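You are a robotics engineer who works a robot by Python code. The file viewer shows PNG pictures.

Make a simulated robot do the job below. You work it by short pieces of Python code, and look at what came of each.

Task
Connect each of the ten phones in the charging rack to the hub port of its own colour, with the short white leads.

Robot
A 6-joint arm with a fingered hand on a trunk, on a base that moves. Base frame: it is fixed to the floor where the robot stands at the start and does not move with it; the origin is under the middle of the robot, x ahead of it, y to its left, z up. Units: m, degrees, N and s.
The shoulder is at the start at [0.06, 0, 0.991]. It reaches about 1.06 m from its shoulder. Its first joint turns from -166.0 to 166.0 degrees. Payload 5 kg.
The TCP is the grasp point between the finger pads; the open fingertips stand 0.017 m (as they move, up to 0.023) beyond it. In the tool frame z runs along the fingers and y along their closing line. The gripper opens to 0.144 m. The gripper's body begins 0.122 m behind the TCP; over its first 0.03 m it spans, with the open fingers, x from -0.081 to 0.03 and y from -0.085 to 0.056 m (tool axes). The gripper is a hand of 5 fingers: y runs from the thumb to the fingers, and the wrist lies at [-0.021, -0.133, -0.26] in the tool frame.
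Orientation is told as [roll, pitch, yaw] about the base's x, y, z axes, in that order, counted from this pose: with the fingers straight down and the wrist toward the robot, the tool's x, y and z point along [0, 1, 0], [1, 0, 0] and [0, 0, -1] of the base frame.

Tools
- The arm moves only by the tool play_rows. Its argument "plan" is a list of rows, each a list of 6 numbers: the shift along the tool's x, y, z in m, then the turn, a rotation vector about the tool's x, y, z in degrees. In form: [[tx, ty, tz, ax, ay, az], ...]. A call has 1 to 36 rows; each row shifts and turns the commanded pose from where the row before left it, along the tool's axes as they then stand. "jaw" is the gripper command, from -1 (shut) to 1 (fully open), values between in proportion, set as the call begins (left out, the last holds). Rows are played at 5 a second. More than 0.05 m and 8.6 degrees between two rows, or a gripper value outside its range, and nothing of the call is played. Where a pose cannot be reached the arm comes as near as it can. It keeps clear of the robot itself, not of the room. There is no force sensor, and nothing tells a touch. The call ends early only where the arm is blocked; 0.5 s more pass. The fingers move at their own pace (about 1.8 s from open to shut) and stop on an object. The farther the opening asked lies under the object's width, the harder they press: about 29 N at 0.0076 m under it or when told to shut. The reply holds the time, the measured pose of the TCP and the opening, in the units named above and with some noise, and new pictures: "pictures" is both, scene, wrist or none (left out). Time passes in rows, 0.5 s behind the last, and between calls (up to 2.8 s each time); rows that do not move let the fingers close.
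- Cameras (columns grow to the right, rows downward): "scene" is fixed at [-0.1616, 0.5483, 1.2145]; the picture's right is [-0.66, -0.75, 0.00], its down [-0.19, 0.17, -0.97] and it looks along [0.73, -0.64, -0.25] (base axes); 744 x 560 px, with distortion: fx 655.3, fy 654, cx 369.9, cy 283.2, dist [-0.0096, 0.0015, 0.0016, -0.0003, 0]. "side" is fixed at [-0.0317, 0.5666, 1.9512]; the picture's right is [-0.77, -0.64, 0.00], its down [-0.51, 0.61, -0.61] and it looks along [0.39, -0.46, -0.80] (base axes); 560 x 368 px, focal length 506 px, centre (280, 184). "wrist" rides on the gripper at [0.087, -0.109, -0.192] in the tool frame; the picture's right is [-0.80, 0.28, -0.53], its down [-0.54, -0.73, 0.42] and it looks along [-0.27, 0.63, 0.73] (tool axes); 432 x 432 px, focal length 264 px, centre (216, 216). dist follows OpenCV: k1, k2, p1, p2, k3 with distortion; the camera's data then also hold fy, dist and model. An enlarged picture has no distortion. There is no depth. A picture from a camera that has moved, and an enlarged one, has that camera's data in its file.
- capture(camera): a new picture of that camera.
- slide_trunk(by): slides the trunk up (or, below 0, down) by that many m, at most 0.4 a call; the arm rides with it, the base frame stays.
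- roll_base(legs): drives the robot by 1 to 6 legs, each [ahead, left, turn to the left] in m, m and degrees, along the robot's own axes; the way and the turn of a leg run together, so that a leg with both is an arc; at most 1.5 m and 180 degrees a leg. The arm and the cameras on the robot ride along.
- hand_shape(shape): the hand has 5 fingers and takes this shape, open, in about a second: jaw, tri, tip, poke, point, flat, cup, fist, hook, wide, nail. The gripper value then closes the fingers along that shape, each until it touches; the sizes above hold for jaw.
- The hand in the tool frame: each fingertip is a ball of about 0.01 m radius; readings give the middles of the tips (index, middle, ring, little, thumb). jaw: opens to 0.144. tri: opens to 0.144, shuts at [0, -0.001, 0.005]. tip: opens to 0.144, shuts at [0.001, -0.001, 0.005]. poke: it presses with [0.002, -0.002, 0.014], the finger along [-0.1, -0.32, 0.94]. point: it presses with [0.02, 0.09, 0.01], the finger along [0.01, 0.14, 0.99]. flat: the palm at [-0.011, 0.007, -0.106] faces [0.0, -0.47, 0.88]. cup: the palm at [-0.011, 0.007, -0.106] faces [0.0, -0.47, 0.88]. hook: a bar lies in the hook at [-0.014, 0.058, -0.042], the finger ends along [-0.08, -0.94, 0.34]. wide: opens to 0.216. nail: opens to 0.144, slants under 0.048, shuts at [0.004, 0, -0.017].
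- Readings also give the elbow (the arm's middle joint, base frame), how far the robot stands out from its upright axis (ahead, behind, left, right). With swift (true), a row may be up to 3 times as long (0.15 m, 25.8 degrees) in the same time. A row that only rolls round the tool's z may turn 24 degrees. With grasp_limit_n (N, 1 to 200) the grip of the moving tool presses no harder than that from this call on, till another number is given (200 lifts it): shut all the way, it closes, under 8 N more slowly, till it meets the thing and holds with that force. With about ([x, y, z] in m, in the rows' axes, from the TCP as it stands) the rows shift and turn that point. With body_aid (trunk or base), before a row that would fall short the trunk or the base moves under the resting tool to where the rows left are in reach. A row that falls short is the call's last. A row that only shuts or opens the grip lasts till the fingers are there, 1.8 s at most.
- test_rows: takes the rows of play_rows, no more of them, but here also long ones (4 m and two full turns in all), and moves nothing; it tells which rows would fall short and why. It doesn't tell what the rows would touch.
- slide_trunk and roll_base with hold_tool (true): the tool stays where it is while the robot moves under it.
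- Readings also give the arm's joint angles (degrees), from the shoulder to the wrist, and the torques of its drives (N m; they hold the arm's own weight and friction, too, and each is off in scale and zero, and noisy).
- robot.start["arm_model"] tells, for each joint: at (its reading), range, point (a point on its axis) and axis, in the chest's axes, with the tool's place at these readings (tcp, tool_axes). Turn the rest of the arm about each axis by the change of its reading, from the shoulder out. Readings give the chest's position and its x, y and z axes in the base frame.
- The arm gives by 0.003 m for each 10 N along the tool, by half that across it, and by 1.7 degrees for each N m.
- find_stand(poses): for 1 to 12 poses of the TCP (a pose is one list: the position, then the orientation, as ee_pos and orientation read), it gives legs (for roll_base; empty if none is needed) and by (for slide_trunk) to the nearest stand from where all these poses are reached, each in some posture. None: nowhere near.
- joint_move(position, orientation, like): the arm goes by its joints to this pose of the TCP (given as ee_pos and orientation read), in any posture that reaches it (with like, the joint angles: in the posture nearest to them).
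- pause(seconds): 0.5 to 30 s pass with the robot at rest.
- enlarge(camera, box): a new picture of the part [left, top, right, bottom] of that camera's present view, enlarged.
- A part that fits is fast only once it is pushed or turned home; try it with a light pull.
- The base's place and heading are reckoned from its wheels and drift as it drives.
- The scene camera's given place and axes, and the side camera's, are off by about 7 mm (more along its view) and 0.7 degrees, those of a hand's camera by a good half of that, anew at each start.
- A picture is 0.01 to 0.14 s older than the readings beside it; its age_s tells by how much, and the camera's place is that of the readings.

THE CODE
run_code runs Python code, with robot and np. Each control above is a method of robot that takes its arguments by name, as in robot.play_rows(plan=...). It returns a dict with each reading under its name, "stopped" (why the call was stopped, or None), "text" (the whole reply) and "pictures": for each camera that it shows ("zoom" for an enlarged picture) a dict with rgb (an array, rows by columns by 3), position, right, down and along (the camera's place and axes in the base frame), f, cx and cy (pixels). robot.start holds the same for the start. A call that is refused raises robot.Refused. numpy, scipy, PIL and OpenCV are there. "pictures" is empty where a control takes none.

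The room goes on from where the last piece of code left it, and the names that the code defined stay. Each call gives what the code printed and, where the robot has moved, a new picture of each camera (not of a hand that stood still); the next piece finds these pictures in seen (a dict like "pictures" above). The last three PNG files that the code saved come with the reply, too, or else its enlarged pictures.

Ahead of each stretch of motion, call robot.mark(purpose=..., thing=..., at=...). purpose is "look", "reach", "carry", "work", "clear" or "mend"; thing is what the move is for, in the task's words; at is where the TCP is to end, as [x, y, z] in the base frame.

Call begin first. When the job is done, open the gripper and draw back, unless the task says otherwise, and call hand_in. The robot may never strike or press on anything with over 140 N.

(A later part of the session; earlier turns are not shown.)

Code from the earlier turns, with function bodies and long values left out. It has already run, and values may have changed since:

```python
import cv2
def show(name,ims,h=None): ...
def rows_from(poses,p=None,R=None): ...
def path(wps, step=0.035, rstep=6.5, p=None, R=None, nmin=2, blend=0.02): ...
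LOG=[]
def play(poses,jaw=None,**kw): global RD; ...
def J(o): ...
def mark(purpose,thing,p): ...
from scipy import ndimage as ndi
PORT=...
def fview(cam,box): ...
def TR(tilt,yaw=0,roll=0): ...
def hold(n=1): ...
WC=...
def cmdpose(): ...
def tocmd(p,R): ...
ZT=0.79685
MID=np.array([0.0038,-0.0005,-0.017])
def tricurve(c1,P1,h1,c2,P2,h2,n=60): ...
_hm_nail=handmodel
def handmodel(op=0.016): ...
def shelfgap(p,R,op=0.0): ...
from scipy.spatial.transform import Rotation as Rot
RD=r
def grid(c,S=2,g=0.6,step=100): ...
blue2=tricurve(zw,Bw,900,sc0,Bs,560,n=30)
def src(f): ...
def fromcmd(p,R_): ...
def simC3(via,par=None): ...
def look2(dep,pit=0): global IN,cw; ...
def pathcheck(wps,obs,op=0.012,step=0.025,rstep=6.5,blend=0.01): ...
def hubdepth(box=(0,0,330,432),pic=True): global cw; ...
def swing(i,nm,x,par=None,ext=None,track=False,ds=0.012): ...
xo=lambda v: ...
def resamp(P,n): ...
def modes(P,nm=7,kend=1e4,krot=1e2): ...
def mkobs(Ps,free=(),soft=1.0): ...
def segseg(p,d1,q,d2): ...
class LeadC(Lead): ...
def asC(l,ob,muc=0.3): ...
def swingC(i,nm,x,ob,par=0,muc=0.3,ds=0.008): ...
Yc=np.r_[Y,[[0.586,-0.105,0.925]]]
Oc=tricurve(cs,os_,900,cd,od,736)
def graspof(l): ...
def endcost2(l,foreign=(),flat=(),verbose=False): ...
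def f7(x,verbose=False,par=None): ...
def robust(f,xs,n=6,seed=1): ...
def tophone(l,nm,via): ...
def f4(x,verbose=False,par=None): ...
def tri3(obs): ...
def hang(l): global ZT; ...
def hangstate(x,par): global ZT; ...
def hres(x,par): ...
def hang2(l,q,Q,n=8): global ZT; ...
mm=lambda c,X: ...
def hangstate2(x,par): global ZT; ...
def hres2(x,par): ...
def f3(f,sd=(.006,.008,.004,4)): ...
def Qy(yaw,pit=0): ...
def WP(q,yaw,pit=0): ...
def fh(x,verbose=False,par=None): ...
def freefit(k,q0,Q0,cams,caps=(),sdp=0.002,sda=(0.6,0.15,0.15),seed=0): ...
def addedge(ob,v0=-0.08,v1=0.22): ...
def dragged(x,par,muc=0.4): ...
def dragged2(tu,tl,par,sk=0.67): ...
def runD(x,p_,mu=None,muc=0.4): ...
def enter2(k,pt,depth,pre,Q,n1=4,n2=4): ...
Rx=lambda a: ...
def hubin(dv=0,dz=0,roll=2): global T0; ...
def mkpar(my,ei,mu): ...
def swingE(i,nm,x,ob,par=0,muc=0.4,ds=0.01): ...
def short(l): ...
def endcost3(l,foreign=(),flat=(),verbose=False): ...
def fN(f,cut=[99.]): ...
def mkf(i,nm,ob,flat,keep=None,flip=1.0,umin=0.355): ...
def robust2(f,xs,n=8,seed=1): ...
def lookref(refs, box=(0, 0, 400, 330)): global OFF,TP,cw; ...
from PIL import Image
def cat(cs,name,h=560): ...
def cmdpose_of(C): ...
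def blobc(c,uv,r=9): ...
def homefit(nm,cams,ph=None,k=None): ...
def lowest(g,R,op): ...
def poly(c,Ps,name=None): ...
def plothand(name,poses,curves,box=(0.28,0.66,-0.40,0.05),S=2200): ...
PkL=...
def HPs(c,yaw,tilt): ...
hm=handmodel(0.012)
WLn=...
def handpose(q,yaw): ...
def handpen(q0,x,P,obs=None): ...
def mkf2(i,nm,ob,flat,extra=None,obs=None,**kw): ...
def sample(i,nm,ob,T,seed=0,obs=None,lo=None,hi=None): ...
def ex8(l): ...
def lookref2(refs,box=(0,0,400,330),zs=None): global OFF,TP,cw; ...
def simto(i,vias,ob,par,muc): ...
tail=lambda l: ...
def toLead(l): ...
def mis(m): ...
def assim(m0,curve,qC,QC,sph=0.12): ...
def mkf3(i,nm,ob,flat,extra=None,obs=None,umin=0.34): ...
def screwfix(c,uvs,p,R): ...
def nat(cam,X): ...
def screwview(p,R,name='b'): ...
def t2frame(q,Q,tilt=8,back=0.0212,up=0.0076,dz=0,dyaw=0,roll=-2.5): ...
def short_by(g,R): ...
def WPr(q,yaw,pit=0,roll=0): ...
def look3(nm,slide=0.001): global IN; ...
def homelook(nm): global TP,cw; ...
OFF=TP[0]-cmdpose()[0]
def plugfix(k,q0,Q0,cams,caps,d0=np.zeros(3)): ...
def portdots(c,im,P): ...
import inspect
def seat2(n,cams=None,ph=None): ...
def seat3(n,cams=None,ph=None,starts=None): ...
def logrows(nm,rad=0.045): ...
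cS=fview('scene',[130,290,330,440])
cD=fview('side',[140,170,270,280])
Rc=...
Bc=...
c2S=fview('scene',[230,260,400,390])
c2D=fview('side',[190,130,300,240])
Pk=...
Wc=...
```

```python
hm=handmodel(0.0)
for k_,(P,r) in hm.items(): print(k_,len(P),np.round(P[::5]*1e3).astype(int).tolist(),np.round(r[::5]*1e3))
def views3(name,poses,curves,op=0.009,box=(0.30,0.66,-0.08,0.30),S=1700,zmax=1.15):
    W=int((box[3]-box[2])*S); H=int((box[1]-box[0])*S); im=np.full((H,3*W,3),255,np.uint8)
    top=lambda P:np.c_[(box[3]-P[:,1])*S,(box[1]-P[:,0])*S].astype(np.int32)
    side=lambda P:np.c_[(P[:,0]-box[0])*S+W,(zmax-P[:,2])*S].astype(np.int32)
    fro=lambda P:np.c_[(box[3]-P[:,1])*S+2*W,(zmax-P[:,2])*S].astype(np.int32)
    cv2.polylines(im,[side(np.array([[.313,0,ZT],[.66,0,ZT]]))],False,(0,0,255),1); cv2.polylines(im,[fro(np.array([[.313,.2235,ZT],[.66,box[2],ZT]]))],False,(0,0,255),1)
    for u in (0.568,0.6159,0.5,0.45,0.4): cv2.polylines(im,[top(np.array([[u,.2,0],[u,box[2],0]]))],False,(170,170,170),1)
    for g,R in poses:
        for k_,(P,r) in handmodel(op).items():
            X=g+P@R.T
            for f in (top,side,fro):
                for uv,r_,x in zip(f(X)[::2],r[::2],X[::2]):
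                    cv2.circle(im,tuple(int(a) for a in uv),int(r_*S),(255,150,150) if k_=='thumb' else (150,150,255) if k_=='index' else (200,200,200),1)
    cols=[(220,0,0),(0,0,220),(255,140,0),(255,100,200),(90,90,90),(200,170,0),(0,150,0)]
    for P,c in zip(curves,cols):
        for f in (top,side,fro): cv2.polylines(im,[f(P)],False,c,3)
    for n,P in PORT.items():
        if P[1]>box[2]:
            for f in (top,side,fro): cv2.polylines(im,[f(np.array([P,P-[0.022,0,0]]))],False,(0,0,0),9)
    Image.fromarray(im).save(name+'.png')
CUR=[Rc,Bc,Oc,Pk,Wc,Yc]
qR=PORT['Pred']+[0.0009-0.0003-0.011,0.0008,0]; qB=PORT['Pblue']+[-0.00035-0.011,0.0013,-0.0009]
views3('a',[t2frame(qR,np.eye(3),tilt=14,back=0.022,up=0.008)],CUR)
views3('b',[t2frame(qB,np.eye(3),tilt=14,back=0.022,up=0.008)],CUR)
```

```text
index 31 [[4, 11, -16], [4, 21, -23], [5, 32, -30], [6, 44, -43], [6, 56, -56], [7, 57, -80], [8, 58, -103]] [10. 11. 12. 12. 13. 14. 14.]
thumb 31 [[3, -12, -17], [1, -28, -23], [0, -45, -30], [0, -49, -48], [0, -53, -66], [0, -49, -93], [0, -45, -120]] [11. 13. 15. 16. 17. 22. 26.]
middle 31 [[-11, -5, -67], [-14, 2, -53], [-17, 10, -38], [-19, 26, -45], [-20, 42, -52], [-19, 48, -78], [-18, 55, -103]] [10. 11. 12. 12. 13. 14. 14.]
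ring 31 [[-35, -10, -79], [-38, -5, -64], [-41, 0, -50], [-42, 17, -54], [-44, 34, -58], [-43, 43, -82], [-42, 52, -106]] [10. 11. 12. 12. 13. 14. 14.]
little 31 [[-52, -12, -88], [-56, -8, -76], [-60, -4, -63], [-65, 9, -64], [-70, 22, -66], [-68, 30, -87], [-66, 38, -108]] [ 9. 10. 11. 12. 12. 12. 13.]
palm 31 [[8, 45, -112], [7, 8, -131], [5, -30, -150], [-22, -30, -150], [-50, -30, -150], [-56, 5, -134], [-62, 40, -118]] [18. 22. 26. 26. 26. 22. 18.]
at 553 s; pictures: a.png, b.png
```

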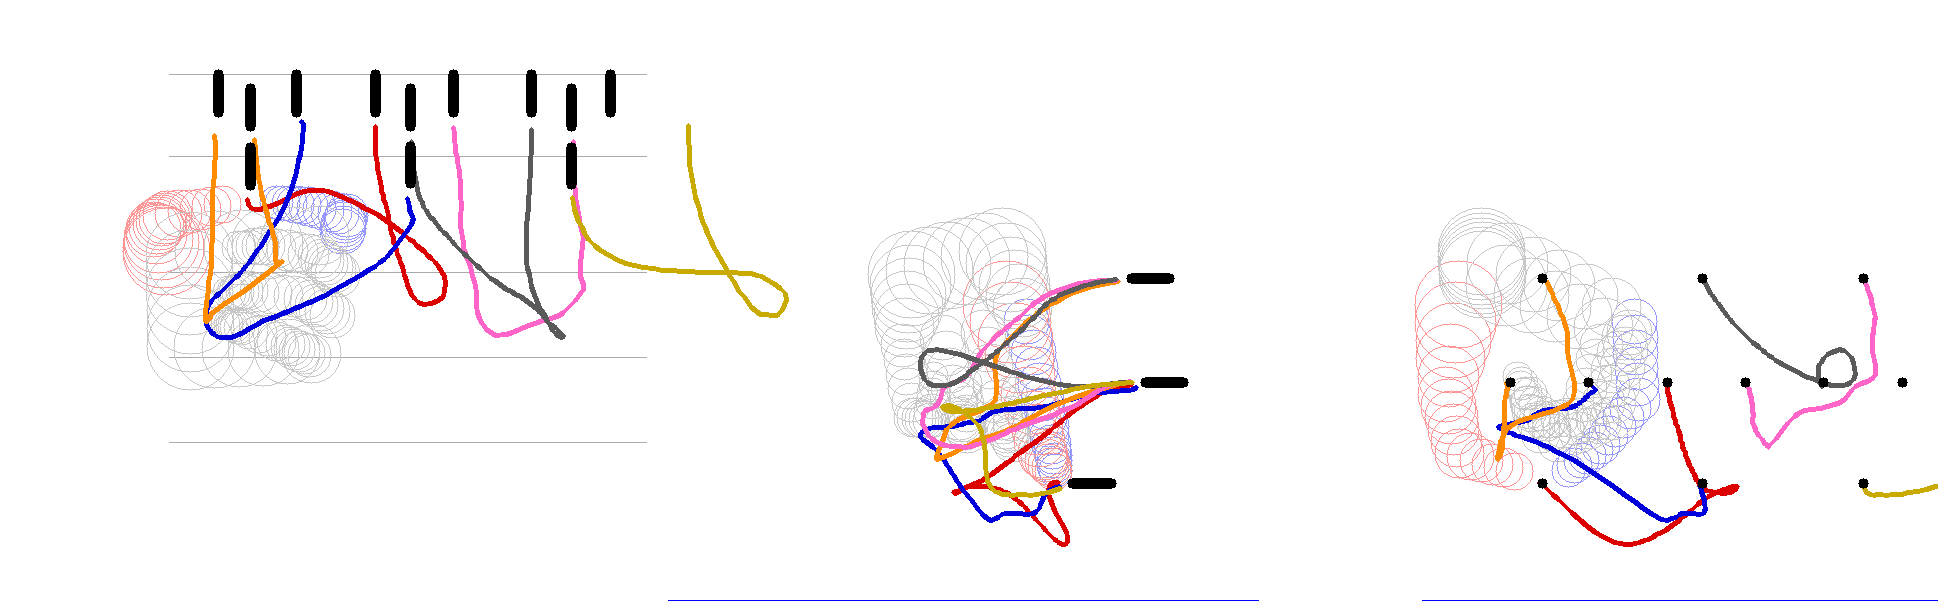

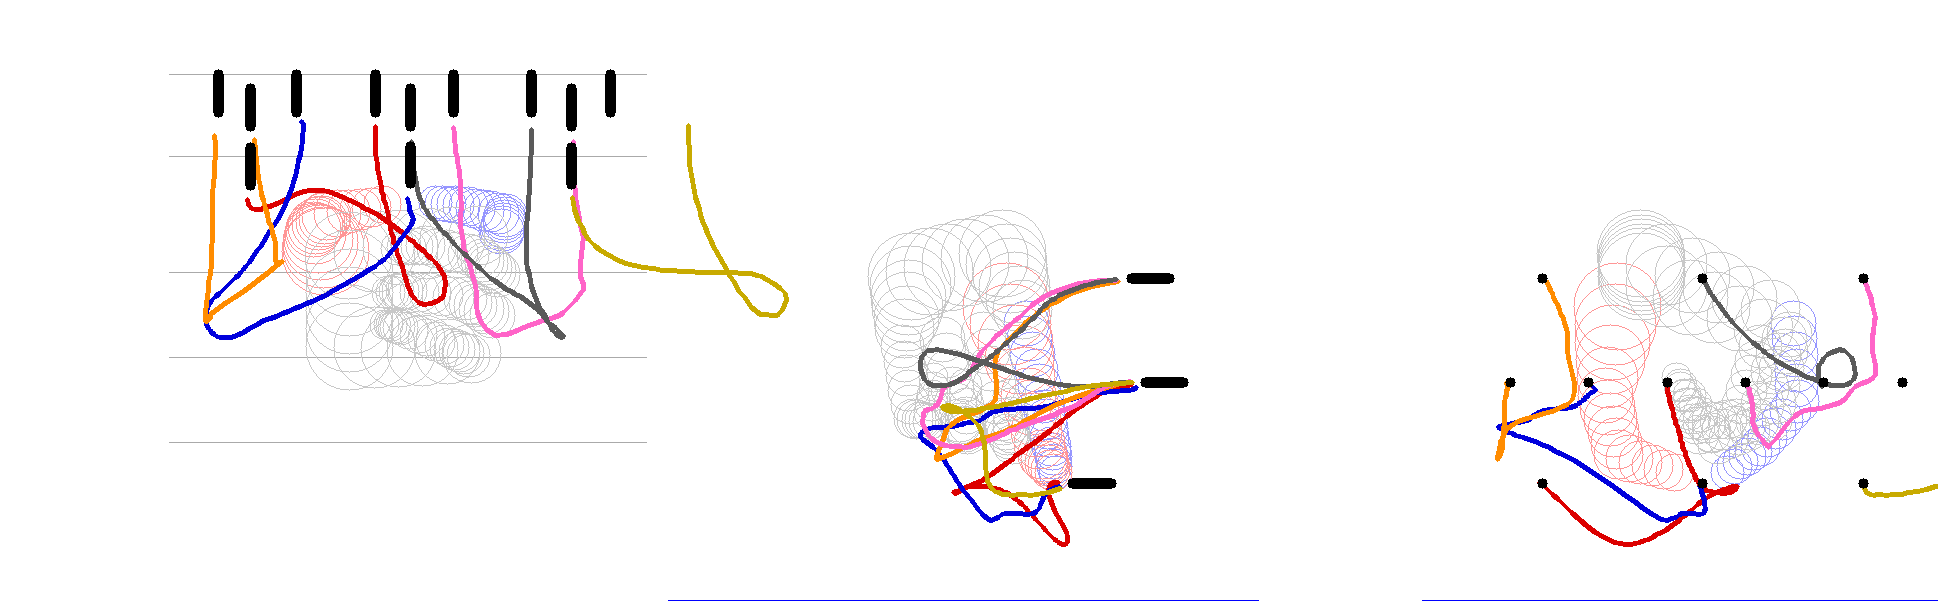

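```python
def cage(q,tilt,roll,yaw=0,back=0.022,up=0.008,Q=np.eye(3)):
    F=Q@Rx(roll); R=F@TR(tilt,yaw,-2.5); c=q+F@np.array([-back,0,up]); return c-R@MID,R
def pen(g,R,P,op=0.004):
    hm=handmodel(op); X=np.vstack([g+a@R.T for a,_ in hm.values()]); r=np.concatenate([b for _,b in hm.values()])
    d=(np.linalg.norm(X[:,None]-P[None],axis=2)-r[:,None]).min(0)-0.0018
    return d
names=['red','blue','orange','pink','white']
for nm,q,own in (('red',qR,0),('blue',qB,1)):
    print(nm)
    for roll in (-75,-60,-45,-30,0,30,45,60):
        for tilt in (0,15,30,45,60):
            g,R=cage(q,tilt,roll); o=[]
            for i,P in enumerate(CUR[:5]):
                P=P[6:] if i==own else P
                d=pen(g,R,P); o.append('%s %3d/%3d'%(names[i],d.min()*1e3,(d<0).sum()*320/len(P)))
            hm=handmodel(0.009); zmin=min(((g+a@R.T)[:,2]-b)[(g+a@R.T)[:,1]<0.24].min(initial=9) for a,b in hm.values())
            print(roll,tilt,' '.join(o),'rack',min(shelfgap(g,R,0.009).values()),'table',round((zmin-ZT)*1e3),'wr',np.round((g+R@[-0.021,-0.133,-0.26])*1e3).astype(int))
```

```text
ble 20 wr [398 397 844]
-60 45 red  13/  0 blue  -7/ 46 orange -10/ 32 pink 103/  0 white 103/  0 rack 19.5 table 19 wr [351 358 824]
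-60 60 red  13/  0 blue  -6/ 39 orange  -8/ 26 pink  84/  0 white  99/  0 rack 19.4 table 17 wr [318 310 798]
-45 0 red  16/  0 blue  -3/ 32 orange  -8/ 48 pink 102/  0 white  87/  0 rack 16.8 table 33 wr [516 428 938]
-45 15 red  16/  0 blue -11/117 orange -13/112 pink 102/  0 white  88/  0 rack 18.0 table 32 wr [454 417 928]
-45 30 red  15/  0 blue  -9/ 67 orange -10/112 pink 102/  0 white  88/  0 rack 18.5 table 31 wr [398 395 908]
-45 45 red  15/  0 blue  -9/ 39 orange  -8/112 pink  95/  0 white  87/  0 rack 18.6 table 29 wr [351 362 878]
-45 60 red  15/  0 blue -12/ 46 orange -11/ 42 pink  84/  0 white  85/  0 rack 18.5 table 26 wr [318 322 841]
-30 0 red  14/  0 blue -11/ 96 orange -10/160 pink  87/  0 white  71/  0 rack 16.7 table 46 wr [ 516  400 1007]
-30 15 red  14/  0 blue -12/135 orange -11/197 pink  89/  0 white  72/  0 rack 17.8 table 45 wr [454 392 994]
-30 30 red  15/  0 blue -10/113 orange -14/154 pink  88/  0 white  73/  0 rack 18.2 table 43 wr [398 376 969]
-30 45 red  15/  0 blue  -9/ 42 orange  -8/ 96 pink  85/  0 white  74/  0 rack 18.3 table 40 wr [351 352 932]
-30 60 red  15/  0 blue -12/ 35 orange  -2/ 21 pink  79/  0 white  75/  0 rack 18.1 table 36 wr [318 323 886]
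0 0 red   8/  0 blue  -7/ 49 orange -12/ 90 pink  54/  0 white  31/  0 rack 19.7 table 65 wr [ 516  296 1111]
0 15 red   8/  0 blue  -7/ 53 orange -11/ 42 pink  54/  0 white  36/  0 rack 20.0 table 65 wr [ 454  296 1096]
0 30 red   8/  0 blue  -9/ 88 orange  -6/ 21 pink  54/  0 white  46/  0 rack 20.0 table 64 wr [ 398  294 1066]
0 45 red   8/  0 blue -11/ 74 orange  -2/ 16 pink  54/  0 white  56/  0 rack 19.8 table 48 wr [ 351  293 1022]
0 60 red   9/  0 blue  -3/ 14 orange   6/  0 pink  55/  0 white  66/  0 rack 19.6 table 27 wr [318 290 968]
30 0 red -11/ 38 blue  -3/ 14 orange -19/133 pink  15/  0 white  11/  0 rack 14.5 table 57 wr [ 516  155 1149]
30 15 red -11/ 38 blue   0/  0 orange  -8/ 96 pink  19/  0 white  16/  0 rack 17.1 table 57 wr [ 454  162 1136]
30 30 red  -5/ 30 blue -13/ 49 orange  -7/ 42 pink  25/  0 white  29/  0 rack 17.8 table 57 wr [ 398  175 1110]
30 45 red   0/  0 blue  -8/ 32 orange  -6/ 26 pink  34/  0 white  48/  0 rack 17.8 table 38 wr [ 351  196 1071]
30 60 red   1/  0 blue -10/ 14 orange  -4/ 26 pink  41/  0 white  69/  0 rack 17.6 table 19 wr [ 318  221 1023]
45 0 red -12/ 45 blue  -3/ 10 orange -13/ 85 pink   1/  0 white  -5/ 35 rack 12.6 table 48 wr [ 516   81 1140]
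45 15 red  -4/ 53 blue  -7/ 28 orange -20/ 85 pink   4/  0 white   7/  0 rack 17.1 table 48 wr [ 454   91 1129]
45 30 red -13/ 45 blue  -6/ 56 orange -14/ 80 pink  13/  0 white  28/  0 rack 17.9 table 47 wr [ 398  112 1107]
45 45 red  -5/ 41 blue -11/ 42 orange -14/ 37 pink  27/  0 white  51/  0 rack 18.1 table 35 wr [ 351  141 1075]
45 60 red  -2/  7 blue  -9/ 21 orange -12/ 42 pink  43/  0 white  76/  0 rack 17.9 table 18 wr [ 318  178 1035]
60 0 red -11/163 blue  -8/ 60 orange   0/ 10 pink  -6/ 35 white -23/ 81 rack 11.8 table 31 wr [ 516   13 1112]
60 15 red -11/167 blue -12/103 orange  -4/ 53 pink  -3/ 21 white  -6/ 46 rack 17.3 table 31 wr [ 454   25 1104]
60 30 red  -8/152 blue -11/ 78 orange -15/ 69 pink  10/  0 white  20/  0 rack 18.5 table 29 wr [ 398   51 1088]
60 45 red  -7/ 41 blue -13/ 60 orange  -9/ 64 pink  26/  0 white  50/  0 rack 18.9 table 26 wr [ 351   88 1064]
60 60 red  -7/ 11 blue  -4/ 35 orange  -8/ 32 pink  48/  0 white  80/  0 rack 18.7 table 17 wr [ 318  133 1035]
blue
-75 0 red -13/131 blue -20/ 99 orange -16/181 pink  28/  0 white  44/  0 rack 0.5 table 11 wr [516 333 790]
-75 15 red -13/110 blue -14/125 orange -21/144 pink  28/  0 white  43/  0 rack 20.7 table 10 wr [454 319 787]
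-75 30 red -13/106 blue -15/121 orange -20/154 pink  27/  0 white  41/  0 rack 20.9 table 9 wr [398 289 781]
-75 45 red -12/131 blue -16/ 49 orange   1/  0 pink  19/  0 white  38/  0 rack 20.8 table 7 wr [351 247 771]
-75 60 red -13/145 blue   0/  0 orange  32/  0 pink   1/  0 white  34/  0 rack 20.6 table 5 wr [318 194 759]
-60 0 red -17/142 blue  -8/ 41 orange -18/117 pink  19/  0 white  27/  0 rack 8.1 table 21 wr [516 343 864]
-60 15 red  -8/117 blue -20/118 orange -15/176 pink  19/  0 white  25/  0 rack 18.7 table 20 wr [454 330 857]
-60 30 red  -9/ 92 blue -23/110 orange -21/144 pink  18/  0 white  24/  0 rack 19.2 table 19 wr [398 303 843]
-60 45 red -11/113 blue -14/ 76 orange   0/  5 pink  13/  0 white  22/  0 rack 19.3 table 18 wr [351 265 823]
-60 60 red -11/124 blue   2/  0 orange  31/  0 pink  -1/ 14 white  20/  0 rack 19.1 table 16 wr [318 216 798]
-45 0 red  -8/ 60 blue   2/  0 orange -23/ 90 pink   9/  0 white  12/  0 rack 15.1 table 32 wr [516 334 937]
-45 15 red  -6/ 46 blue -13/ 57 orange -20/128 pink   9/  0 white  10/  0 rack 18.0 table 31 wr [454 323 927]
-45 30 red  -7/ 28 blue -17/129 orange -20/112 pink   8/  0 white  10/  0 rack 18.4 table 30 wr [398 301 907]
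-45 45 red -10/ 81 blue -23/ 72 orange   2/  0 pink   5/  0 white   9/  0 rack 18.5 table 28 wr [351 269 877]
-45 60 red -10/117 blue  -8/ 41 orange  24/  0 pink  -6/ 39 white  10/  0 rack 18.3 table 25 wr [318 229 840]
-30 0 red  -3/ 24 blue -12/ 41 orange -22/ 64 pink  -2/ 17 white  -8/ 39 rack 16.0 table 45 wr [ 516  306 1006]
-30 15 red  -3/ 21 blue -21/ 49 orange -12/101 pink  -1/ 14 white  -6/ 35 rack 17.8 table 44 wr [454 298 993]
-30 30 red  -4/ 21 blue  -9/ 45 orange -20/ 64 pink  -2/ 17 white  -3/ 28 rack 18.1 table 42 wr [398 282 968]
-30 45 red -11/ 60 blue -10/ 49 orange   0/  0 pink  -3/ 49 white   0/  3 rack 18.2 table 40 wr [351 258 931]
-30 60 red -12/ 88 blue -20/ 49 orange  22/  0 pink -10/ 85 white   3/  0 rack 17.9 table 35 wr [318 229 885]
0 0 red   6/  0 blue   0/ 11 orange   6/  0 pink  -8/ 32 white -14/ 81 rack 19.4 table 64 wr [ 516  203 1110]
0 15 red   5/  0 blue   4/  0 orange   2/  0 pink -11/ 42 white -11/ 81 rack 19.7 table 64 wr [ 454  202 1095]
0 30 red   1/  0 blue   9/  0 orange   0/  5 pink -13/ 99 white  -6/ 64 rack 19.6 table 63 wr [ 398  201 1065]
0 45 red -11/ 67 blue   9/  0 orange   4/  0 pink  -9/ 88 white -13/ 35 rack 19.5 table 48 wr [ 351  199 1021]
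0 60 red  -8/ 92 blue   7/  0 orange  13/  0 pink -10/ 64 white   0/  0 rack 19.2 table 26 wr [318 196 967]
30 0 red  -6/ 35 blue   5/  0 orange  37/  0 pink  -6/120 white -21/152 rack 14.4 table 56 wr [ 516   61 1149]
30 15 red  -6/ 28 blue   5/  0 orange  34/  0 pink -13/103 white  -5/ 96 rack 17.2 table 56 wr [ 454   68 1136]
30 30 red  -5/ 56 blue   6/  0 orange  30/  0 pink  -3/ 14 white -19/ 88 rack 17.9 table 56 wr [ 398   82 1109]
30 45 red -13/103 blue   6/  0 orange  26/  0 pink -14/ 39 white -12/ 46 rack 18.0 table 37 wr [ 351  102 1070]
30 60 red -13/ 92 blue   6/  0 orange  22/  0 pink -11/ 39 white  11/  0 rack 17.8 table 18 wr [ 318  127 1022]
45 0 red -13/ 42 blue   3/  0 orange  46/  0 pink -13/209 white -12/124 rack 12.6 table 47 wr [ 516  -13 1139]
45 15 red -14/ 39 blue   3/  0 orange  44/  0 pink  -9/ 88 white -17/128 rack 17.2 table 47 wr [ 454   -3 1128]
45 30 red -13/ 85 blue   3/  0 orange  41/  0 pink  -8/ 60 white -19/124 rack 18.1 table 46 wr [ 398   18 1106]
45 45 red -13/110 blue   4/  0 orange  38/  0 pink -19/ 42 white -10/ 46 rack 18.3 table 34 wr [ 351   47 1074]
45 60 red -11/ 92 blue   3/  0 orange  34/  0 pink  -6/ 32 white  17/  0 rack 18.1 table 17 wr [ 318   84 1034]
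60 0 red  -5/ 32 blue   1/  0 orange  57/  0 pink -25/177 white   0/  0 rack 11.9 table 30 wr [ 516  -81 1111]
60 15 red  -6/ 35 blue   1/  0 orange  54/  0 pink -25/170 white -17/142 rack 17.5 table 30 wr [ 454  -69 1103]
60 30 red -10/ 88 blue   1/  0 orange  52/  0 pink -20/ 85 white -18/174 rack 18.7 table 28 wr [ 398  -43 1087]
60 45 red -12/103 blue   2/  0 orange  49/  0 pink -12/ 39 white -10/ 64 rack 19.1 table 25 wr [ 351   -6 1064]
60 60 red -10/ 92 blue   1/  0 orange  46/  0 pink   0/ 14 white  19/  0 rack 19.0 table 16 wr [ 318   40 1034]
at 553 s; pictures: none, as the robot has not moved
```

```python
seenop={}
for c,r in LOG:
    if r.get('shape')=='nail':
        tips=np.array(r['fingertips']); o=round(r['opening'],3)
        if o>=0.008 and o not in seenop: seenop[o]=np.round(np.r_[tips[0],tips[4],tips[1]]*1e3,1)
for o in sorted(seenop): print(o,seenop[o])
for op in (0.004,0.02,0.045):
    hm=handmodel(op); print(op,[np.round(hm[k_][0][::10]*1e3).astype(int).tolist() for k_ in ('index','thumb')])
def cost(g,R,own,op=0.004):
    o=[]
    for i,P in enumerate(CUR[:5]):
        P=P[6:] if i==own else P
        d=pen(g,R,P,op); o.append((np.maximum(0.003-d,0)).sum()*320/len(P)*1e3)
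    return np.array(o)
for nm,q,own in (('red',qR,0),('blue',qB,1)):
    res=[]
    for roll in range(-30,31,10):
        for tilt in range(-10,71,10):
            for yaw in (-20,-10,0,10,20):
                g,R=cage(q,tilt,roll,yaw,up=0.008*np.cos(np.radians(max(tilt,0)))**2)
                if min(shelfgap(g,R,0.009).values())<8: continue
                c_=cost(g,R,own); res.append((c_.sum(),roll,tilt,yaw,c_))
    res.sort(key=lambda t:t[0]); print(nm)
    for r in res[:14]: print(round(r[0]),r[1:4],np.round(r[4]))
```

```text
0.008 [  4.6  11.5 -17.4   4.4 -16.7 -19.3 -12.2  -5.7 -72.7]
0.009 [  5.1  12.6 -16.4   4.  -16.6 -17.6 -11.5  -4.3 -82.4]
0.01 [  5.7  12.6 -15.1   3.2 -17.9 -17.8 -12.4  -4.8 -67.2]
0.011 [  4.4  14.6 -16.3   3.9 -19.2 -17.7 -11.3  -5.1 -72.8]
0.012 [  5.3  15.3 -15.7   2.2 -16.6 -19.3 -13.5  -5.  -72.8]
0.013 [  4.   16.6 -15.5   2.4 -18.4 -17.5 -11.6  -4.8 -66.4]
0.014 [  4.3  15.3 -16.8   3.2 -18.1 -18.3 -11.9  -4.7 -68.6]
0.015 [  4.1  17.6 -15.8   3.1 -17.5 -16.8 -12.8  -6.3 -67.5]
0.016 [  3.8  18.9 -15.6   2.6 -19.6 -16.6 -11.9  -5.5 -67.1]
0.017 [  4.7  18.3 -17.    3.9 -19.  -18.5 -12.1  -5.5 -67.7]
0.018 [  4.6  20.6 -16.5   3.1 -21.2 -17.3 -13.5  -5.  -66.5]
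0.019 [  3.8  19.1 -16.1   3.1 -19.6 -17.3 -13.5  -5.  -66.5]
0.02 [  4.3  20.8 -14.6   2.9 -20.3 -18.3 -11.8  -4.6 -68. ]
0.021 [  4.3  20.  -15.7   2.9 -20.3 -18.3 -12.   -4.7 -66.9]
0.022 [  3.6  22.5 -14.6   3.2 -23.5 -17.9 -12.2  -5.6 -72.9]
0.023 [  4.4  21.6 -16.6   2.7 -21.7 -18.4 -12.8  -5.4 -67.3]
0.024 [  3.4  24.  -15.3   3.2 -24.6 -18.2 -12.3  -6.1 -66.7]
0.025 [  4.5  21.5 -15.4   2.9 -23.8 -17.7 -12.4  -5.7 -67.6]
0.026 [  3.5  22.3 -16.5   3.  -24.5 -18.2 -12.4  -4.8 -67.2]
0.004 [[[4, 13, -16], [5, 33, -30], [6, 57, -56], [8, 58, -103]], [[3, -14, -17], [0, -46, -30], [0, -54, -66], [0, -45, -120]]]
0.02 [[[4, 21, -16], [5, 40, -30], [6, 61, -56], [8, 58, -103]], [[3, -22, -17], [0, -53, -30], [0, -57, -66], [0, -45, -120]]]
0.045 [[[4, 34, -16], [5, 50, -30], [6, 67, -56], [8, 58, -103]], [[3, -34, -17], [0, -63, -30], [0, -62, -66], [0, -45, -120]]]
red
95 (10, 70, -20) [11. 84.  0.  0.  0.]
103 (-10, 60, 0) [  0. 103.   0.   0.   0.]
117 (-20, 70, 0) [  0. 117.   0.   0.   0.]
121 (10, 70, -10) [ 12. 109.   0.   0.   0.]
123 (-20, 60, -10) [  0. 123.   0.   0.   0.]
124 (20, 70, -10) [25. 99.  0.  0.  0.]
124 (0, 70, -20) [  2. 122.   0.   0.   0.]
132 (10, 50, 0) [  3. 128.   0.   0.   0.]
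135 (-10, 70, 0) [  0. 135.   0.   0.   0.]
146 (0, 60, 0) [  0. 146.   0.   0.   0.]
163 (0, 50, 0) [  0. 163.   0.   0.   0.]
167 (-30, 70, 10) [  0. 149.  17.   0.   0.]
193 (-20, 60, 0) [  0. 193.   0.   0.   0.]
195 (-30, 70, 0) [  0. 195.   0.   0.   0.]
blue
477 (30, 70, 20) [436.  40.   0.   0.   0.]
538 (20, 70, 20) [419.   8.   0. 110.   0.]
547 (30, 70, 10) [476.  58.   0.  14.   0.]
653 (20, 70, 10) [475.  22.   0. 155.   0.]
665 (30, 70, 0) [507. 131.   0.  28.   0.]
697 (20, 70, 0) [517.  46.   0. 134.   0.]
715 (30, 70, -10) [456. 250.   0.   9.   0.]
730 (20, 70, -10) [501. 161.   0.  67.   0.]
769 (30, 70, -20) [392. 366.   3.   8.   0.]
806 (10, 20, -20) [ 67.   0.   0. 293. 446.]
822 (30, 20, 10) [234.   0.   0. 203. 385.]
837 (10, 70, 20) [424.   0.   0. 412.   0.]
843 (10, 30, -20) [170.   0.   0. 310. 363.]
850 (10, 70, 0) [550.  22.   0. 278.   0.]
at 553 s; pictures: none, as the robot has not moved
```

```python
from scipy.linalg import cho_factor,cho_solve
import time
def resamp(P,n=54):
    P=ndi.gaussian_filter1d(np.array(P),1.0,axis=0,mode='nearest'); s=np.r_[0,np.cumsum(np.linalg.norm(np.diff(P,axis=0),axis=1))]
    t=np.linspace(0,s[-1],n); return np.stack([np.interp(t,s,P[:,i]) for i in range(3)],1)
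class Rod:
    def __init__(s,P,EI=1e-3):
        s.x0=resamp(P); s.x=s.x0.copy(); n=len(s.x); s.l=np.linalg.norm(np.diff(s.x0,axis=0),axis=1); h=s.l.mean()
        D=np.diff(np.eye(n),2,axis=0); s.K=np.kron(D.T@D*EI/h**3,np.eye(3)); s.n=n; s.free=np.arange(6,3*n-6); s.F=0; s.hit=''
    def step(s,X,r,lab,it=5):
        n=s.n; ks=2e4; kc=600.
        if np.abs(s.x-s.x0).max()<1e-4 and (np.linalg.norm(s.x[:,None]-X[None],axis=2)-r).min()>0.002: s.F=0; s.hit=''; return
        for _ in range(it):
            g=s.K@(s.x-s.x0).ravel(); H=s.K.copy()+np.eye(3*n)*0.15; g=g.reshape(n,3); H4=H.reshape(n,3,n,3)
            e=np.diff(s.x,axis=0); L=np.linalg.norm(e,axis=1); t=e/L[:,None]; f=ks*(L-s.l)[:,None]*t; g[1:]+=f; g[:-1]-=f
            B=ks*t[:,:,None]*t[:,None]; i=np.arange(n-1)
            H4[i,:,i,:]+=B; H4[i+1,:,i+1,:]+=B; H4[i,:,i+1,:]-=B; H4[i+1,:,i,:]-=B
            dv=s.x[:,None]-X[None]; d=np.linalg.norm(dv,axis=2); gap=d-r-0.0018; j=gap.argmin(1); a=np.arange(n); gp=gap[a,j]; nn=dv[a,j]/d[a,j][:,None]
            act=gp<0; act[:3]=False; act[-3:]=False
            g[act]+=kc*gp[act,None]*nn[act]; near=np.where(gp<0.0007)[0]; H4[near,:,near,:]+=kc*nn[near][:,:,None]*nn[near][:,None]
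            dx=np.zeros(3*n); fr=s.free; dx[fr]=-cho_solve(cho_factor(H[np.ix_(fr,fr)],check_finite=False),g.ravel()[fr],check_finite=False)
            dx=dx.reshape(n,3); m=np.abs(dx).max(); s.x=s.x+dx*min(1,0.002/max(m,1e-9))
        s.F=float(np.linalg.norm((kc*gp[act,None]*nn[act]).sum(0))); s.hit=''.join(sorted({lab[x] for x in j[act]}))
def rodsim(keys,curves,step=0.004,log=False):
    rods=[Rod(P) for P in curves]; mx=np.zeros(len(rods)); mF=np.zeros(len(rods)); snaps=[]; hits=[set() for _ in rods]
    from scipy.spatial.transform import Slerp
    for (g0,R0_,o0),(g1,R1_,o1) in zip(keys[:-1],keys[1:]):
        n=int(np.ceil(max(np.linalg.norm(g1-g0)+0.08*Rot.from_matrix(R0_.T@R1_).magnitude(),abs(o1-o0)/2,1e-4)/step)); sl=Slerp([0,1],Rot.from_matrix([R0_,R1_]))
        for t in np.arange(1,n+1)/n:
            g=g0+(g1-g0)*t; R=sl(t).as_matrix(); hm=handmodel(o0+(o1-o0)*t)
            X=np.vstack([g+a@R.T for a,_ in hm.values()]); r=np.concatenate([b for _,b in hm.values()]); lab=sum([[k_[0]]*len(b) for k_,(_,b) in hm.items()],[])
            for i,ro in enumerate(rods):
                ro.step(X,r,lab); mx[i]=max(mx[i],np.linalg.norm(ro.x-ro.x0,axis=1).max()); mF[i]=max(mF[i],ro.F); hits[i]|=set(ro.hit)
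        snaps.append([ro.x.copy() for ro in rods])
        if log: print(np.round(g1*1e3).astype(int),o1,' | '.join('%d %.1f %s'%(np.linalg.norm(ro.x-ro.x0,axis=1).max()*1e3,ro.F,ro.hit) for ro in rods))
    return mx,mF,snaps,hits
def mid(c,tilt,roll=0,yaw=0):
    R=Rx(roll)@TR(tilt,yaw,-2.5); return np.array(c,float)-R@MID,R
t0=time.time()
for tilt in (50,60):
  for vv,op in ((0.156,0.045),(0.153,0.02)):
    for z0 in (0.87,0.89,0.91):
        keys=[(*mid((0.43,vv,z0),tilt),op),(*mid((0.49,vv,min(z0,0.89)-0.005),tilt),op),(*mid((0.53,0.1535,0.870),tilt),op),(*mid((0.53,0.1535,0.870),tilt),0.004),(*mid((0.543,0.1535,0.870),tilt),0.004)]
        keys=keys+keys[-2::-1]
        mx,mF,sn,hits=rodsim(keys,[Rc[4:],Bc,Oc]); print(tilt,vv,op,z0,np.round(mx*1e3),np.round(mF,1),[''.join(h) for h in hits],'end',[round(np.abs(a-resamp(b)).max()*1e3) for a,b in zip(sn[-1],[Rc[4:],Bc,Oc])],round(time.time()-t0))
```

```text
50 0.156 0.045 0.87 [ 0. 35.  0.] [0.  1.7 0. ] ['', 'itm', ''] end [0, 0, 0] 1
50 0.156 0.045 0.89 [ 0. 36.  2.] [0.  1.7 0. ] ['', 'tim', 't'] end [0, 0, 0] 2
50 0.156 0.045 0.91 [ 0. 25.  2.] [0.  3.3 0.1] ['', 'trm', 't'] end [0, 0, 0] 2
50 0.153 0.02 0.87 [ 0. 91.  0.] [0. 2. 0.] ['', 'it', ''] end [0, 0, 0] 3
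50 0.153 0.02 0.89 [ 0. 24. 66.] [0.  3.2 3.3] ['', 'tirm', 't'] end [0, 0, 0] 4
50 0.153 0.02 0.91 [ 0. 77. 63.] [0. 1. 3.] ['', 't', 't'] end [0, 0, 0] 5
60 0.156 0.045 0.87 [ 0. 30.  0.] [0. 3. 0.] ['', 'itpm', ''] end [0, 0, 0] 6
60 0.156 0.045 0.89 [ 0. 31.  2.] [0.  3.4 0. ] ['', 'ipm', 't'] end [0, 0, 0] 7
60 0.156 0.045 0.91 [ 0. 30.  2.] [0.  3.2 0.1] ['', 'ipm', 't'] end [0, 0, 0] 8
60 0.153 0.02 0.87 [ 0. 86.  0.] [0.  2.2 0. ] ['', 'it', ''] end [0, 0, 0] 8
60 0.153 0.02 0.89 [ 0. 31. 58.] [0.  4.  1.5] ['', 'tipm', 't'] end [0, 0, 0] 9
60 0.153 0.02 0.91 [ 0. 78. 61.] [0.  1.  1.6] ['', 't', 't'] end [0, 0, 0] 11
at 553 s; pictures: none, as the robot has not moved
```

```python
def mkkeys(q,x):
    tilt,roll,yaw,op,v1,z1,v0,z0=x
    up=0.008*np.cos(np.radians(tilt))**2
    c=q+Rx(roll)@np.array([-0.024,0,up]); 
    k0=(*mid(c+[-0.11,v0,z0],tilt,roll,yaw),op); k1=(*mid(c+[-0.045,v1,z1],tilt,roll,yaw),op); k2=(*mid(c+[-0.006,0,0.002],tilt,roll,yaw),op)
    return [k0,k1,k2,(*mid(c,tilt,roll,yaw),0.004),(*mid(c+[0.006,0,0],tilt,roll,yaw),0.004)]
def evalx(q,x,curves):
    keys=mkkeys(q,x)
    if min(min(shelfgap(k_[0],k_[1],k_[2]).values()) for k_ in keys)<5: return 1e3,None,None
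    for g,R,op in keys:
        if min(((g+a@R.T)[:,2]-b).min() for a,b in handmodel(op).values())<ZT+0.015: return 1e3,None,None
    g,R,op=keys[0]; 
    if min(pen(g,R,P,op).min() for P in curves)<0.003: return 1e3,None,None
    mx,mF,sn,hits=rodsim(keys,curves,step=0.005)
    return mx.sum()*1e3+mF.sum()*8,mx,mF
def search(q,curves,mu,sd,n=60,its=4,seed=0,tmax=50):
    rs=np.random.RandomState(seed); mu=np.array(mu,float); sd=np.array(sd,float); allr=[]; t0=time.time()
    for it in range(its):
        for i in range(n):
            x=mu+sd*rs.randn(len(mu)); x[3]=np.clip(x[3],0.012,0.046); x[0]=np.clip(x[0],0,62); x[1]=np.clip(x[1],-25,25); x[2]=np.clip(x[2],-15,15)
            s,mx,mF=evalx(q,x,curves); allr.append((s,x,mx,mF))
            if time.time()-t0>tmax: break
        allr.sort(key=lambda t:t[0]); E=np.array([a[1] for a in allr[:8]]); mu=E.mean(0); sd=0.6*E.std(0)+0.3*sd
        if time.time()-t0>tmax: break
    for s,x,mx,mF in allr[:8]: print(round(s),np.round(x[:3]),np.round(x[3:]*1e3),np.round(mx*1e3),np.round(mF,1))
    return allr
CR=[Rc[4:],Bc,Oc]
AR=search(qR,CR,[45,0,0,0.044,0.002,0.015,0.003,0.04],[12,12,8,0.004,0.006,0.012,0.015,0.03],n=40,its=4)
```

```text
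38 [ 53. -16.   7.] [45.  7. 23. 25. 59.] [ 0. 19.  0.] [0.  2.3 0. ]
39 [56.  3.  1.] [43. 11. 25. 17. 63.] [ 0. 24.  0.] [0.  1.8 0. ]
40 [45. -2.  3.] [44. 10. 14. 11. 63.] [ 0. 22.  6.] [0.  1.3 0.1]
40 [49. 12.  3.] [41.  8. 25. 12. 52.] [ 0. 22.  0.] [0.  2.2 0. ]
40 [44.  5.  1.] [46.  7. 16. 10. 50.] [ 0. 25.  6.] [0.  0.9 0.2]
41 [52.  3.  1.] [44.  8. 29. 31. 56.] [ 0. 16.  0.] [0.  3.1 0. ]
42 [46.  8.  4.] [44. 10. 23. 27. 68.] [ 0. 20.  1.] [0.  2.6 0. ]
42 [46. -6.  3.] [42.  6. 16.  4. 47.] [ 0. 18.  5.] [0.  2.3 0.1]
at 553 s; pictures: none, as the robot has not moved
```

```python
CB=[Rc,Bc[4:],Oc,Pk,Wc]
AB=search(qB,CB,[30,0,0,0.035,0.002,0.02,0.005,0.04],[20,15,10,0.012,0.01,0.018,0.02,0.04],n=50,its=4,tmax=100)
```

```text
61 [ 52.  -3. -10.] [28.  0. 29. 16. 95.] [21.  0.  4. 26.  0.] [0.6 0.  0.1 0.6 0. ]
62 [50. -7. -9.] [ 35.  -2.  31. -26.  64.] [19.  0.  5. 27.  0.] [0.5 0.  0.1 0.6 0. ]
62 [ 45.   9. -14.] [26.  1. 28. 24. 30.] [13.  0.  5. 31.  1.] [0.5 0.  0.2 0.8 0.1]
63 [ 47.   4. -12.] [32. -9. 34. 41. 50.] [15.  0.  6. 30.  1.] [0.6 0.  0.1 0.6 0. ]
63 [56.  1. -9.] [29. -5. 27. 23. 35.] [24.  0.  0. 29.  0.] [0.6 0.  0.  0.7 0. ]
63 [52.  4. -9.] [33. -3. 36. 25. 63.] [20.  0.  1. 32.  0.] [0.6 0.  0.  0.7 0. ]
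63 [ 50.   5. -11.] [28. -5. 14. 51. 42.] [18.  0.  4. 31.  0.] [0.6 0.  0.1 0.7 0. ]
63 [49. -5. -9.] [ 35. -11.  19.  46.  40.] [18.  1.  7. 28.  0.] [0.4 0.  0.2 0.6 0. ]
at 553 s; pictures: none, as the robot has not moved
```

```python
for yaw in (0,-4):
  for roll in (0,8):
    for op in (0.026,0.034):
      for v1,z1,v0,z0 in ((0,0.029,0.02,0.05),(0.0,0.018,0.02,0.05),(0.002,0.03,0.0,0.07)):
        s,mx,mF=evalx(qB,[47,roll,yaw,op,v1,z1,v0,z0],CB)
        print(yaw,roll,op,v1,z1,v0,z0,round(s),None if mx is None else (np.round(mx*1e3),np.round(mF,1)))
OFF=np.array([-0.002,-0.002,-0.004])
p0,R0=cmdpose(); up1=(p0+[-0.009,0,0.022],R0)
kb=mkkeys(qB,[47,0,-3,0.03,0,0.029,0.02,0.05]); kr=mkkeys(qR,[45,0,1,0.045,0.008,0.015,0.010,0.055])
W=lambda k_:(k_[0]-OFF,k_[1])
wps=[up1,HPs((0.52,-0.17,1.05),-3,22),HPs((0.43,0.0,1.03),-3,40)]+[W(k_) for k_ in kb]+[W(kb[0])]+[W(k_) for k_ in kr]
r=robot.test_rows(plan=rows_from([tocmd(*w) for w in wps])); print(r['text'][:900]); print(RD['joint angles'],RD['elbow'])
```

```text
0 0 0.026 0 0.029 0.02 0.05 83 (array([19.,  0.,  0., 37., 13.]), array([0.4, 0. , 0. , 1.3, 0.2]))
0 0 0.026 0.0 0.018 0.02 0.05 80 (array([19.,  0.,  0., 37., 13.]), array([0.4, 0. , 0. , 0.9, 0.2]))
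0 0 0.026 0.002 0.03 0.0 0.07 81 (array([19.,  0.,  0., 37., 13.]), array([0.4, 0. , 0. , 1. , 0.2]))
0 0 0.034 0 0.029 0.02 0.05 83 (array([19.,  0.,  0., 38., 13.]), array([0.4, 0. , 0. , 1.1, 0.2]))
0 0 0.034 0.0 0.018 0.02 0.05 81 (array([19.,  0.,  0., 38., 13.]), array([0.4, 0. , 0. , 0.9, 0.2]))
0 0 0.034 0.002 0.03 0.0 0.07 85 (array([19.,  0.,  0., 38., 13.]), array([0.4, 0. , 0. , 1.3, 0.2]))
0 8 0.026 0 0.029 0.02 0.05 89 (array([19.,  0.,  0., 43., 14.]), array([0.4, 0. , 0. , 1. , 0.2]))
0 8 0.026 0.0 0.018 0.02 0.05 88 (array([19.,  0.,  0., 43., 14.]), array([0.4, 0. , 0. , 0.9, 0.2]))
0 8 0.026 0.002 0.03 0.0 0.07 89 (array([19.,  0.,  0., 43., 14.]), array([0.4, 0. , 0. , 1. , 0.2]))
0 8 0.034 0 0.029 0.02 0.05 89 (array([19.,  0.,  0., 43., 14.]), array([0.4, 0. , 0. , 1.1, 0.2]))
0 8 0.034 0.0 0.018 0.02 0.05 88 (array([19.,  0.,  0., 43., 14.]), array([0.4, 0. , 0. , 1. , 0.2]))
0 8 0.034 0.002 0.03 0.0 0.07 90 (array([19.,  0.,  0., 43., 14.]), array([0.4, 0. , 0. , 1.1, 0.2]))
-4 0 0.026 0 0.029 0.02 0.05 71 (array([18.,  0.,  0., 34.,  8.]), array([0.4, 0. , 0. , 0.8, 0.1]))
-4 0 0.026 0.0 0.018 0.02 0.05 71 (array([18.,  0.,  0., 34.,  8.]), array([0.4, 0. , 0. , 0.8, 0.1]))
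-4 0 0.026 0.002 0.03 0.0 0.07 75 (array([18.,  0.,  0., 34.,  8.]), array([0.4, 0. , 0. , 1.2, 0.1]))
-4 0 0.034 0 0.029 0.02 0.05 73 (array([18.,  0.,  0., 35.,  8.]), array([0.4, 0. , 0. , 0.9, 0.1]))
-4 0 0.034 0.0 0.018 0.02 0.05 73 (array([18.,  0.,  0., 35.,  8.]), array([0.4, 0. , 0. , 0.9, 0.1]))
-4 0 0.034 0.002 0.03 0.0 0.07 74 (array([18.,  0.,  0., 34.,  8.]), array([0.4, 0. , 0. , 1.1, 0.1]))
-4 8 0.026 0 0.029 0.02 0.05 78 (array([18.,  0.,  0., 39.,  9.]), array([0.4, 0. , 0. , 0.8, 0.2]))
-4 8 0.026 0.0 0.018 0.02 0.05 80 (array([18.,  0.,  0., 40.,  9.]), array([0.4, 0. , 0. , 1. , 0.2]))
-4 8 0.026 0.002 0.03 0.0 0.07 78 (array([18.,  0.,  0., 40.,  9.]), array([0.4, 0. , 0. , 0.8, 0.2]))
-4 8 0.034 0 0.029 0.02 0.05 79 (array([18.,  0.,  0., 39.,  9.]), array([0.4, 0. , 0. , 1. , 0.2]))
-4 8 0.034 0.0 0.018 0.02 0.05 77 (array([18.,  0.,  0., 40.,  9.]), array([0.4, 0. , 0. , 0.8, 0.2]))
-4 8 0.034 0.002 0.03 0.0 0.07 83 (array([18.,  0.,  0., 39.,  9.]), array([0.4, 0. , 0. , 1.5, 0.2]))
every row is in reach
fingertips at the last pose, as now bent (base frame): [[0.518, 0.219, 0.873], [0.456, 0.223, 0.908], [0.433, 0.221, 0.898], [0.416, 0.22, 0.891], [0.512, 0.237, 0.872]]
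[3.3, 28.5, 0.0, 56.2, -59.8, 96.1, 60.5] [0.1054, -0.0116, 1.1619]
at 553 s; pictures: scene, wrist, side
```

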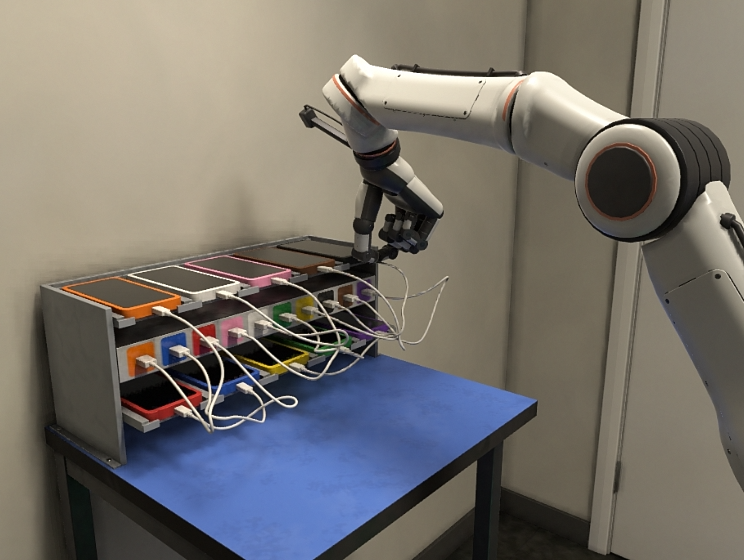

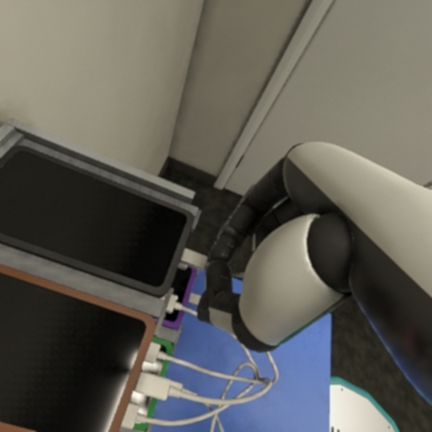

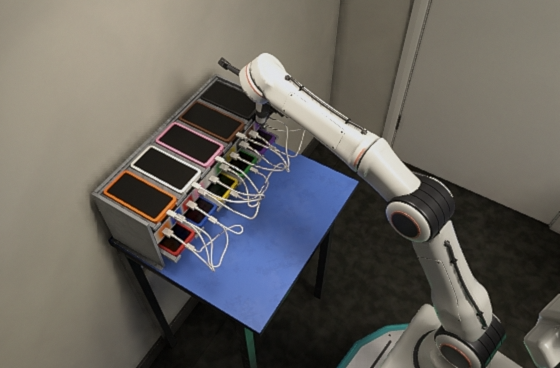

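```python
p0,R0=cmdpose(); up1=(p0+[-0.009,0,0.022],R0); up2=(p0+[-0.03,0.012,0.058],TR(17,-5,-3))
mark('clear','white lead in the black phone',tocmd(*up2)[0])
play(hold(2)+path([tocmd(*up1),tocmd(*up2)],nmin=4,step=0.025,blend=0.008),jaw=J(0.012))
show('a',seat3('Pblack'),640)
c3=fview('scene',[330,190,470,360]); c4=fview('side',[230,80,320,170]); show('b',[c3,c4],640)
```

```text
t 555.2 stop None cmd [ 547.8 -209.  1041.7] open 0.0133 tips [  4.6  16.8 -16.    2.5 -18.4 -17.9] tq [1.5, -27.38, 0.39, -19.25, -2.77, -1.45, 0.01] chz 0.8708
Pblack front - port [ 0.67 -0.58 -0.11] [5.3 0.4 0.1] phone [-0.96  0.92 -0.15] 71
at 555 s; pictures: scene, wrist, side, a.png, b.png
```

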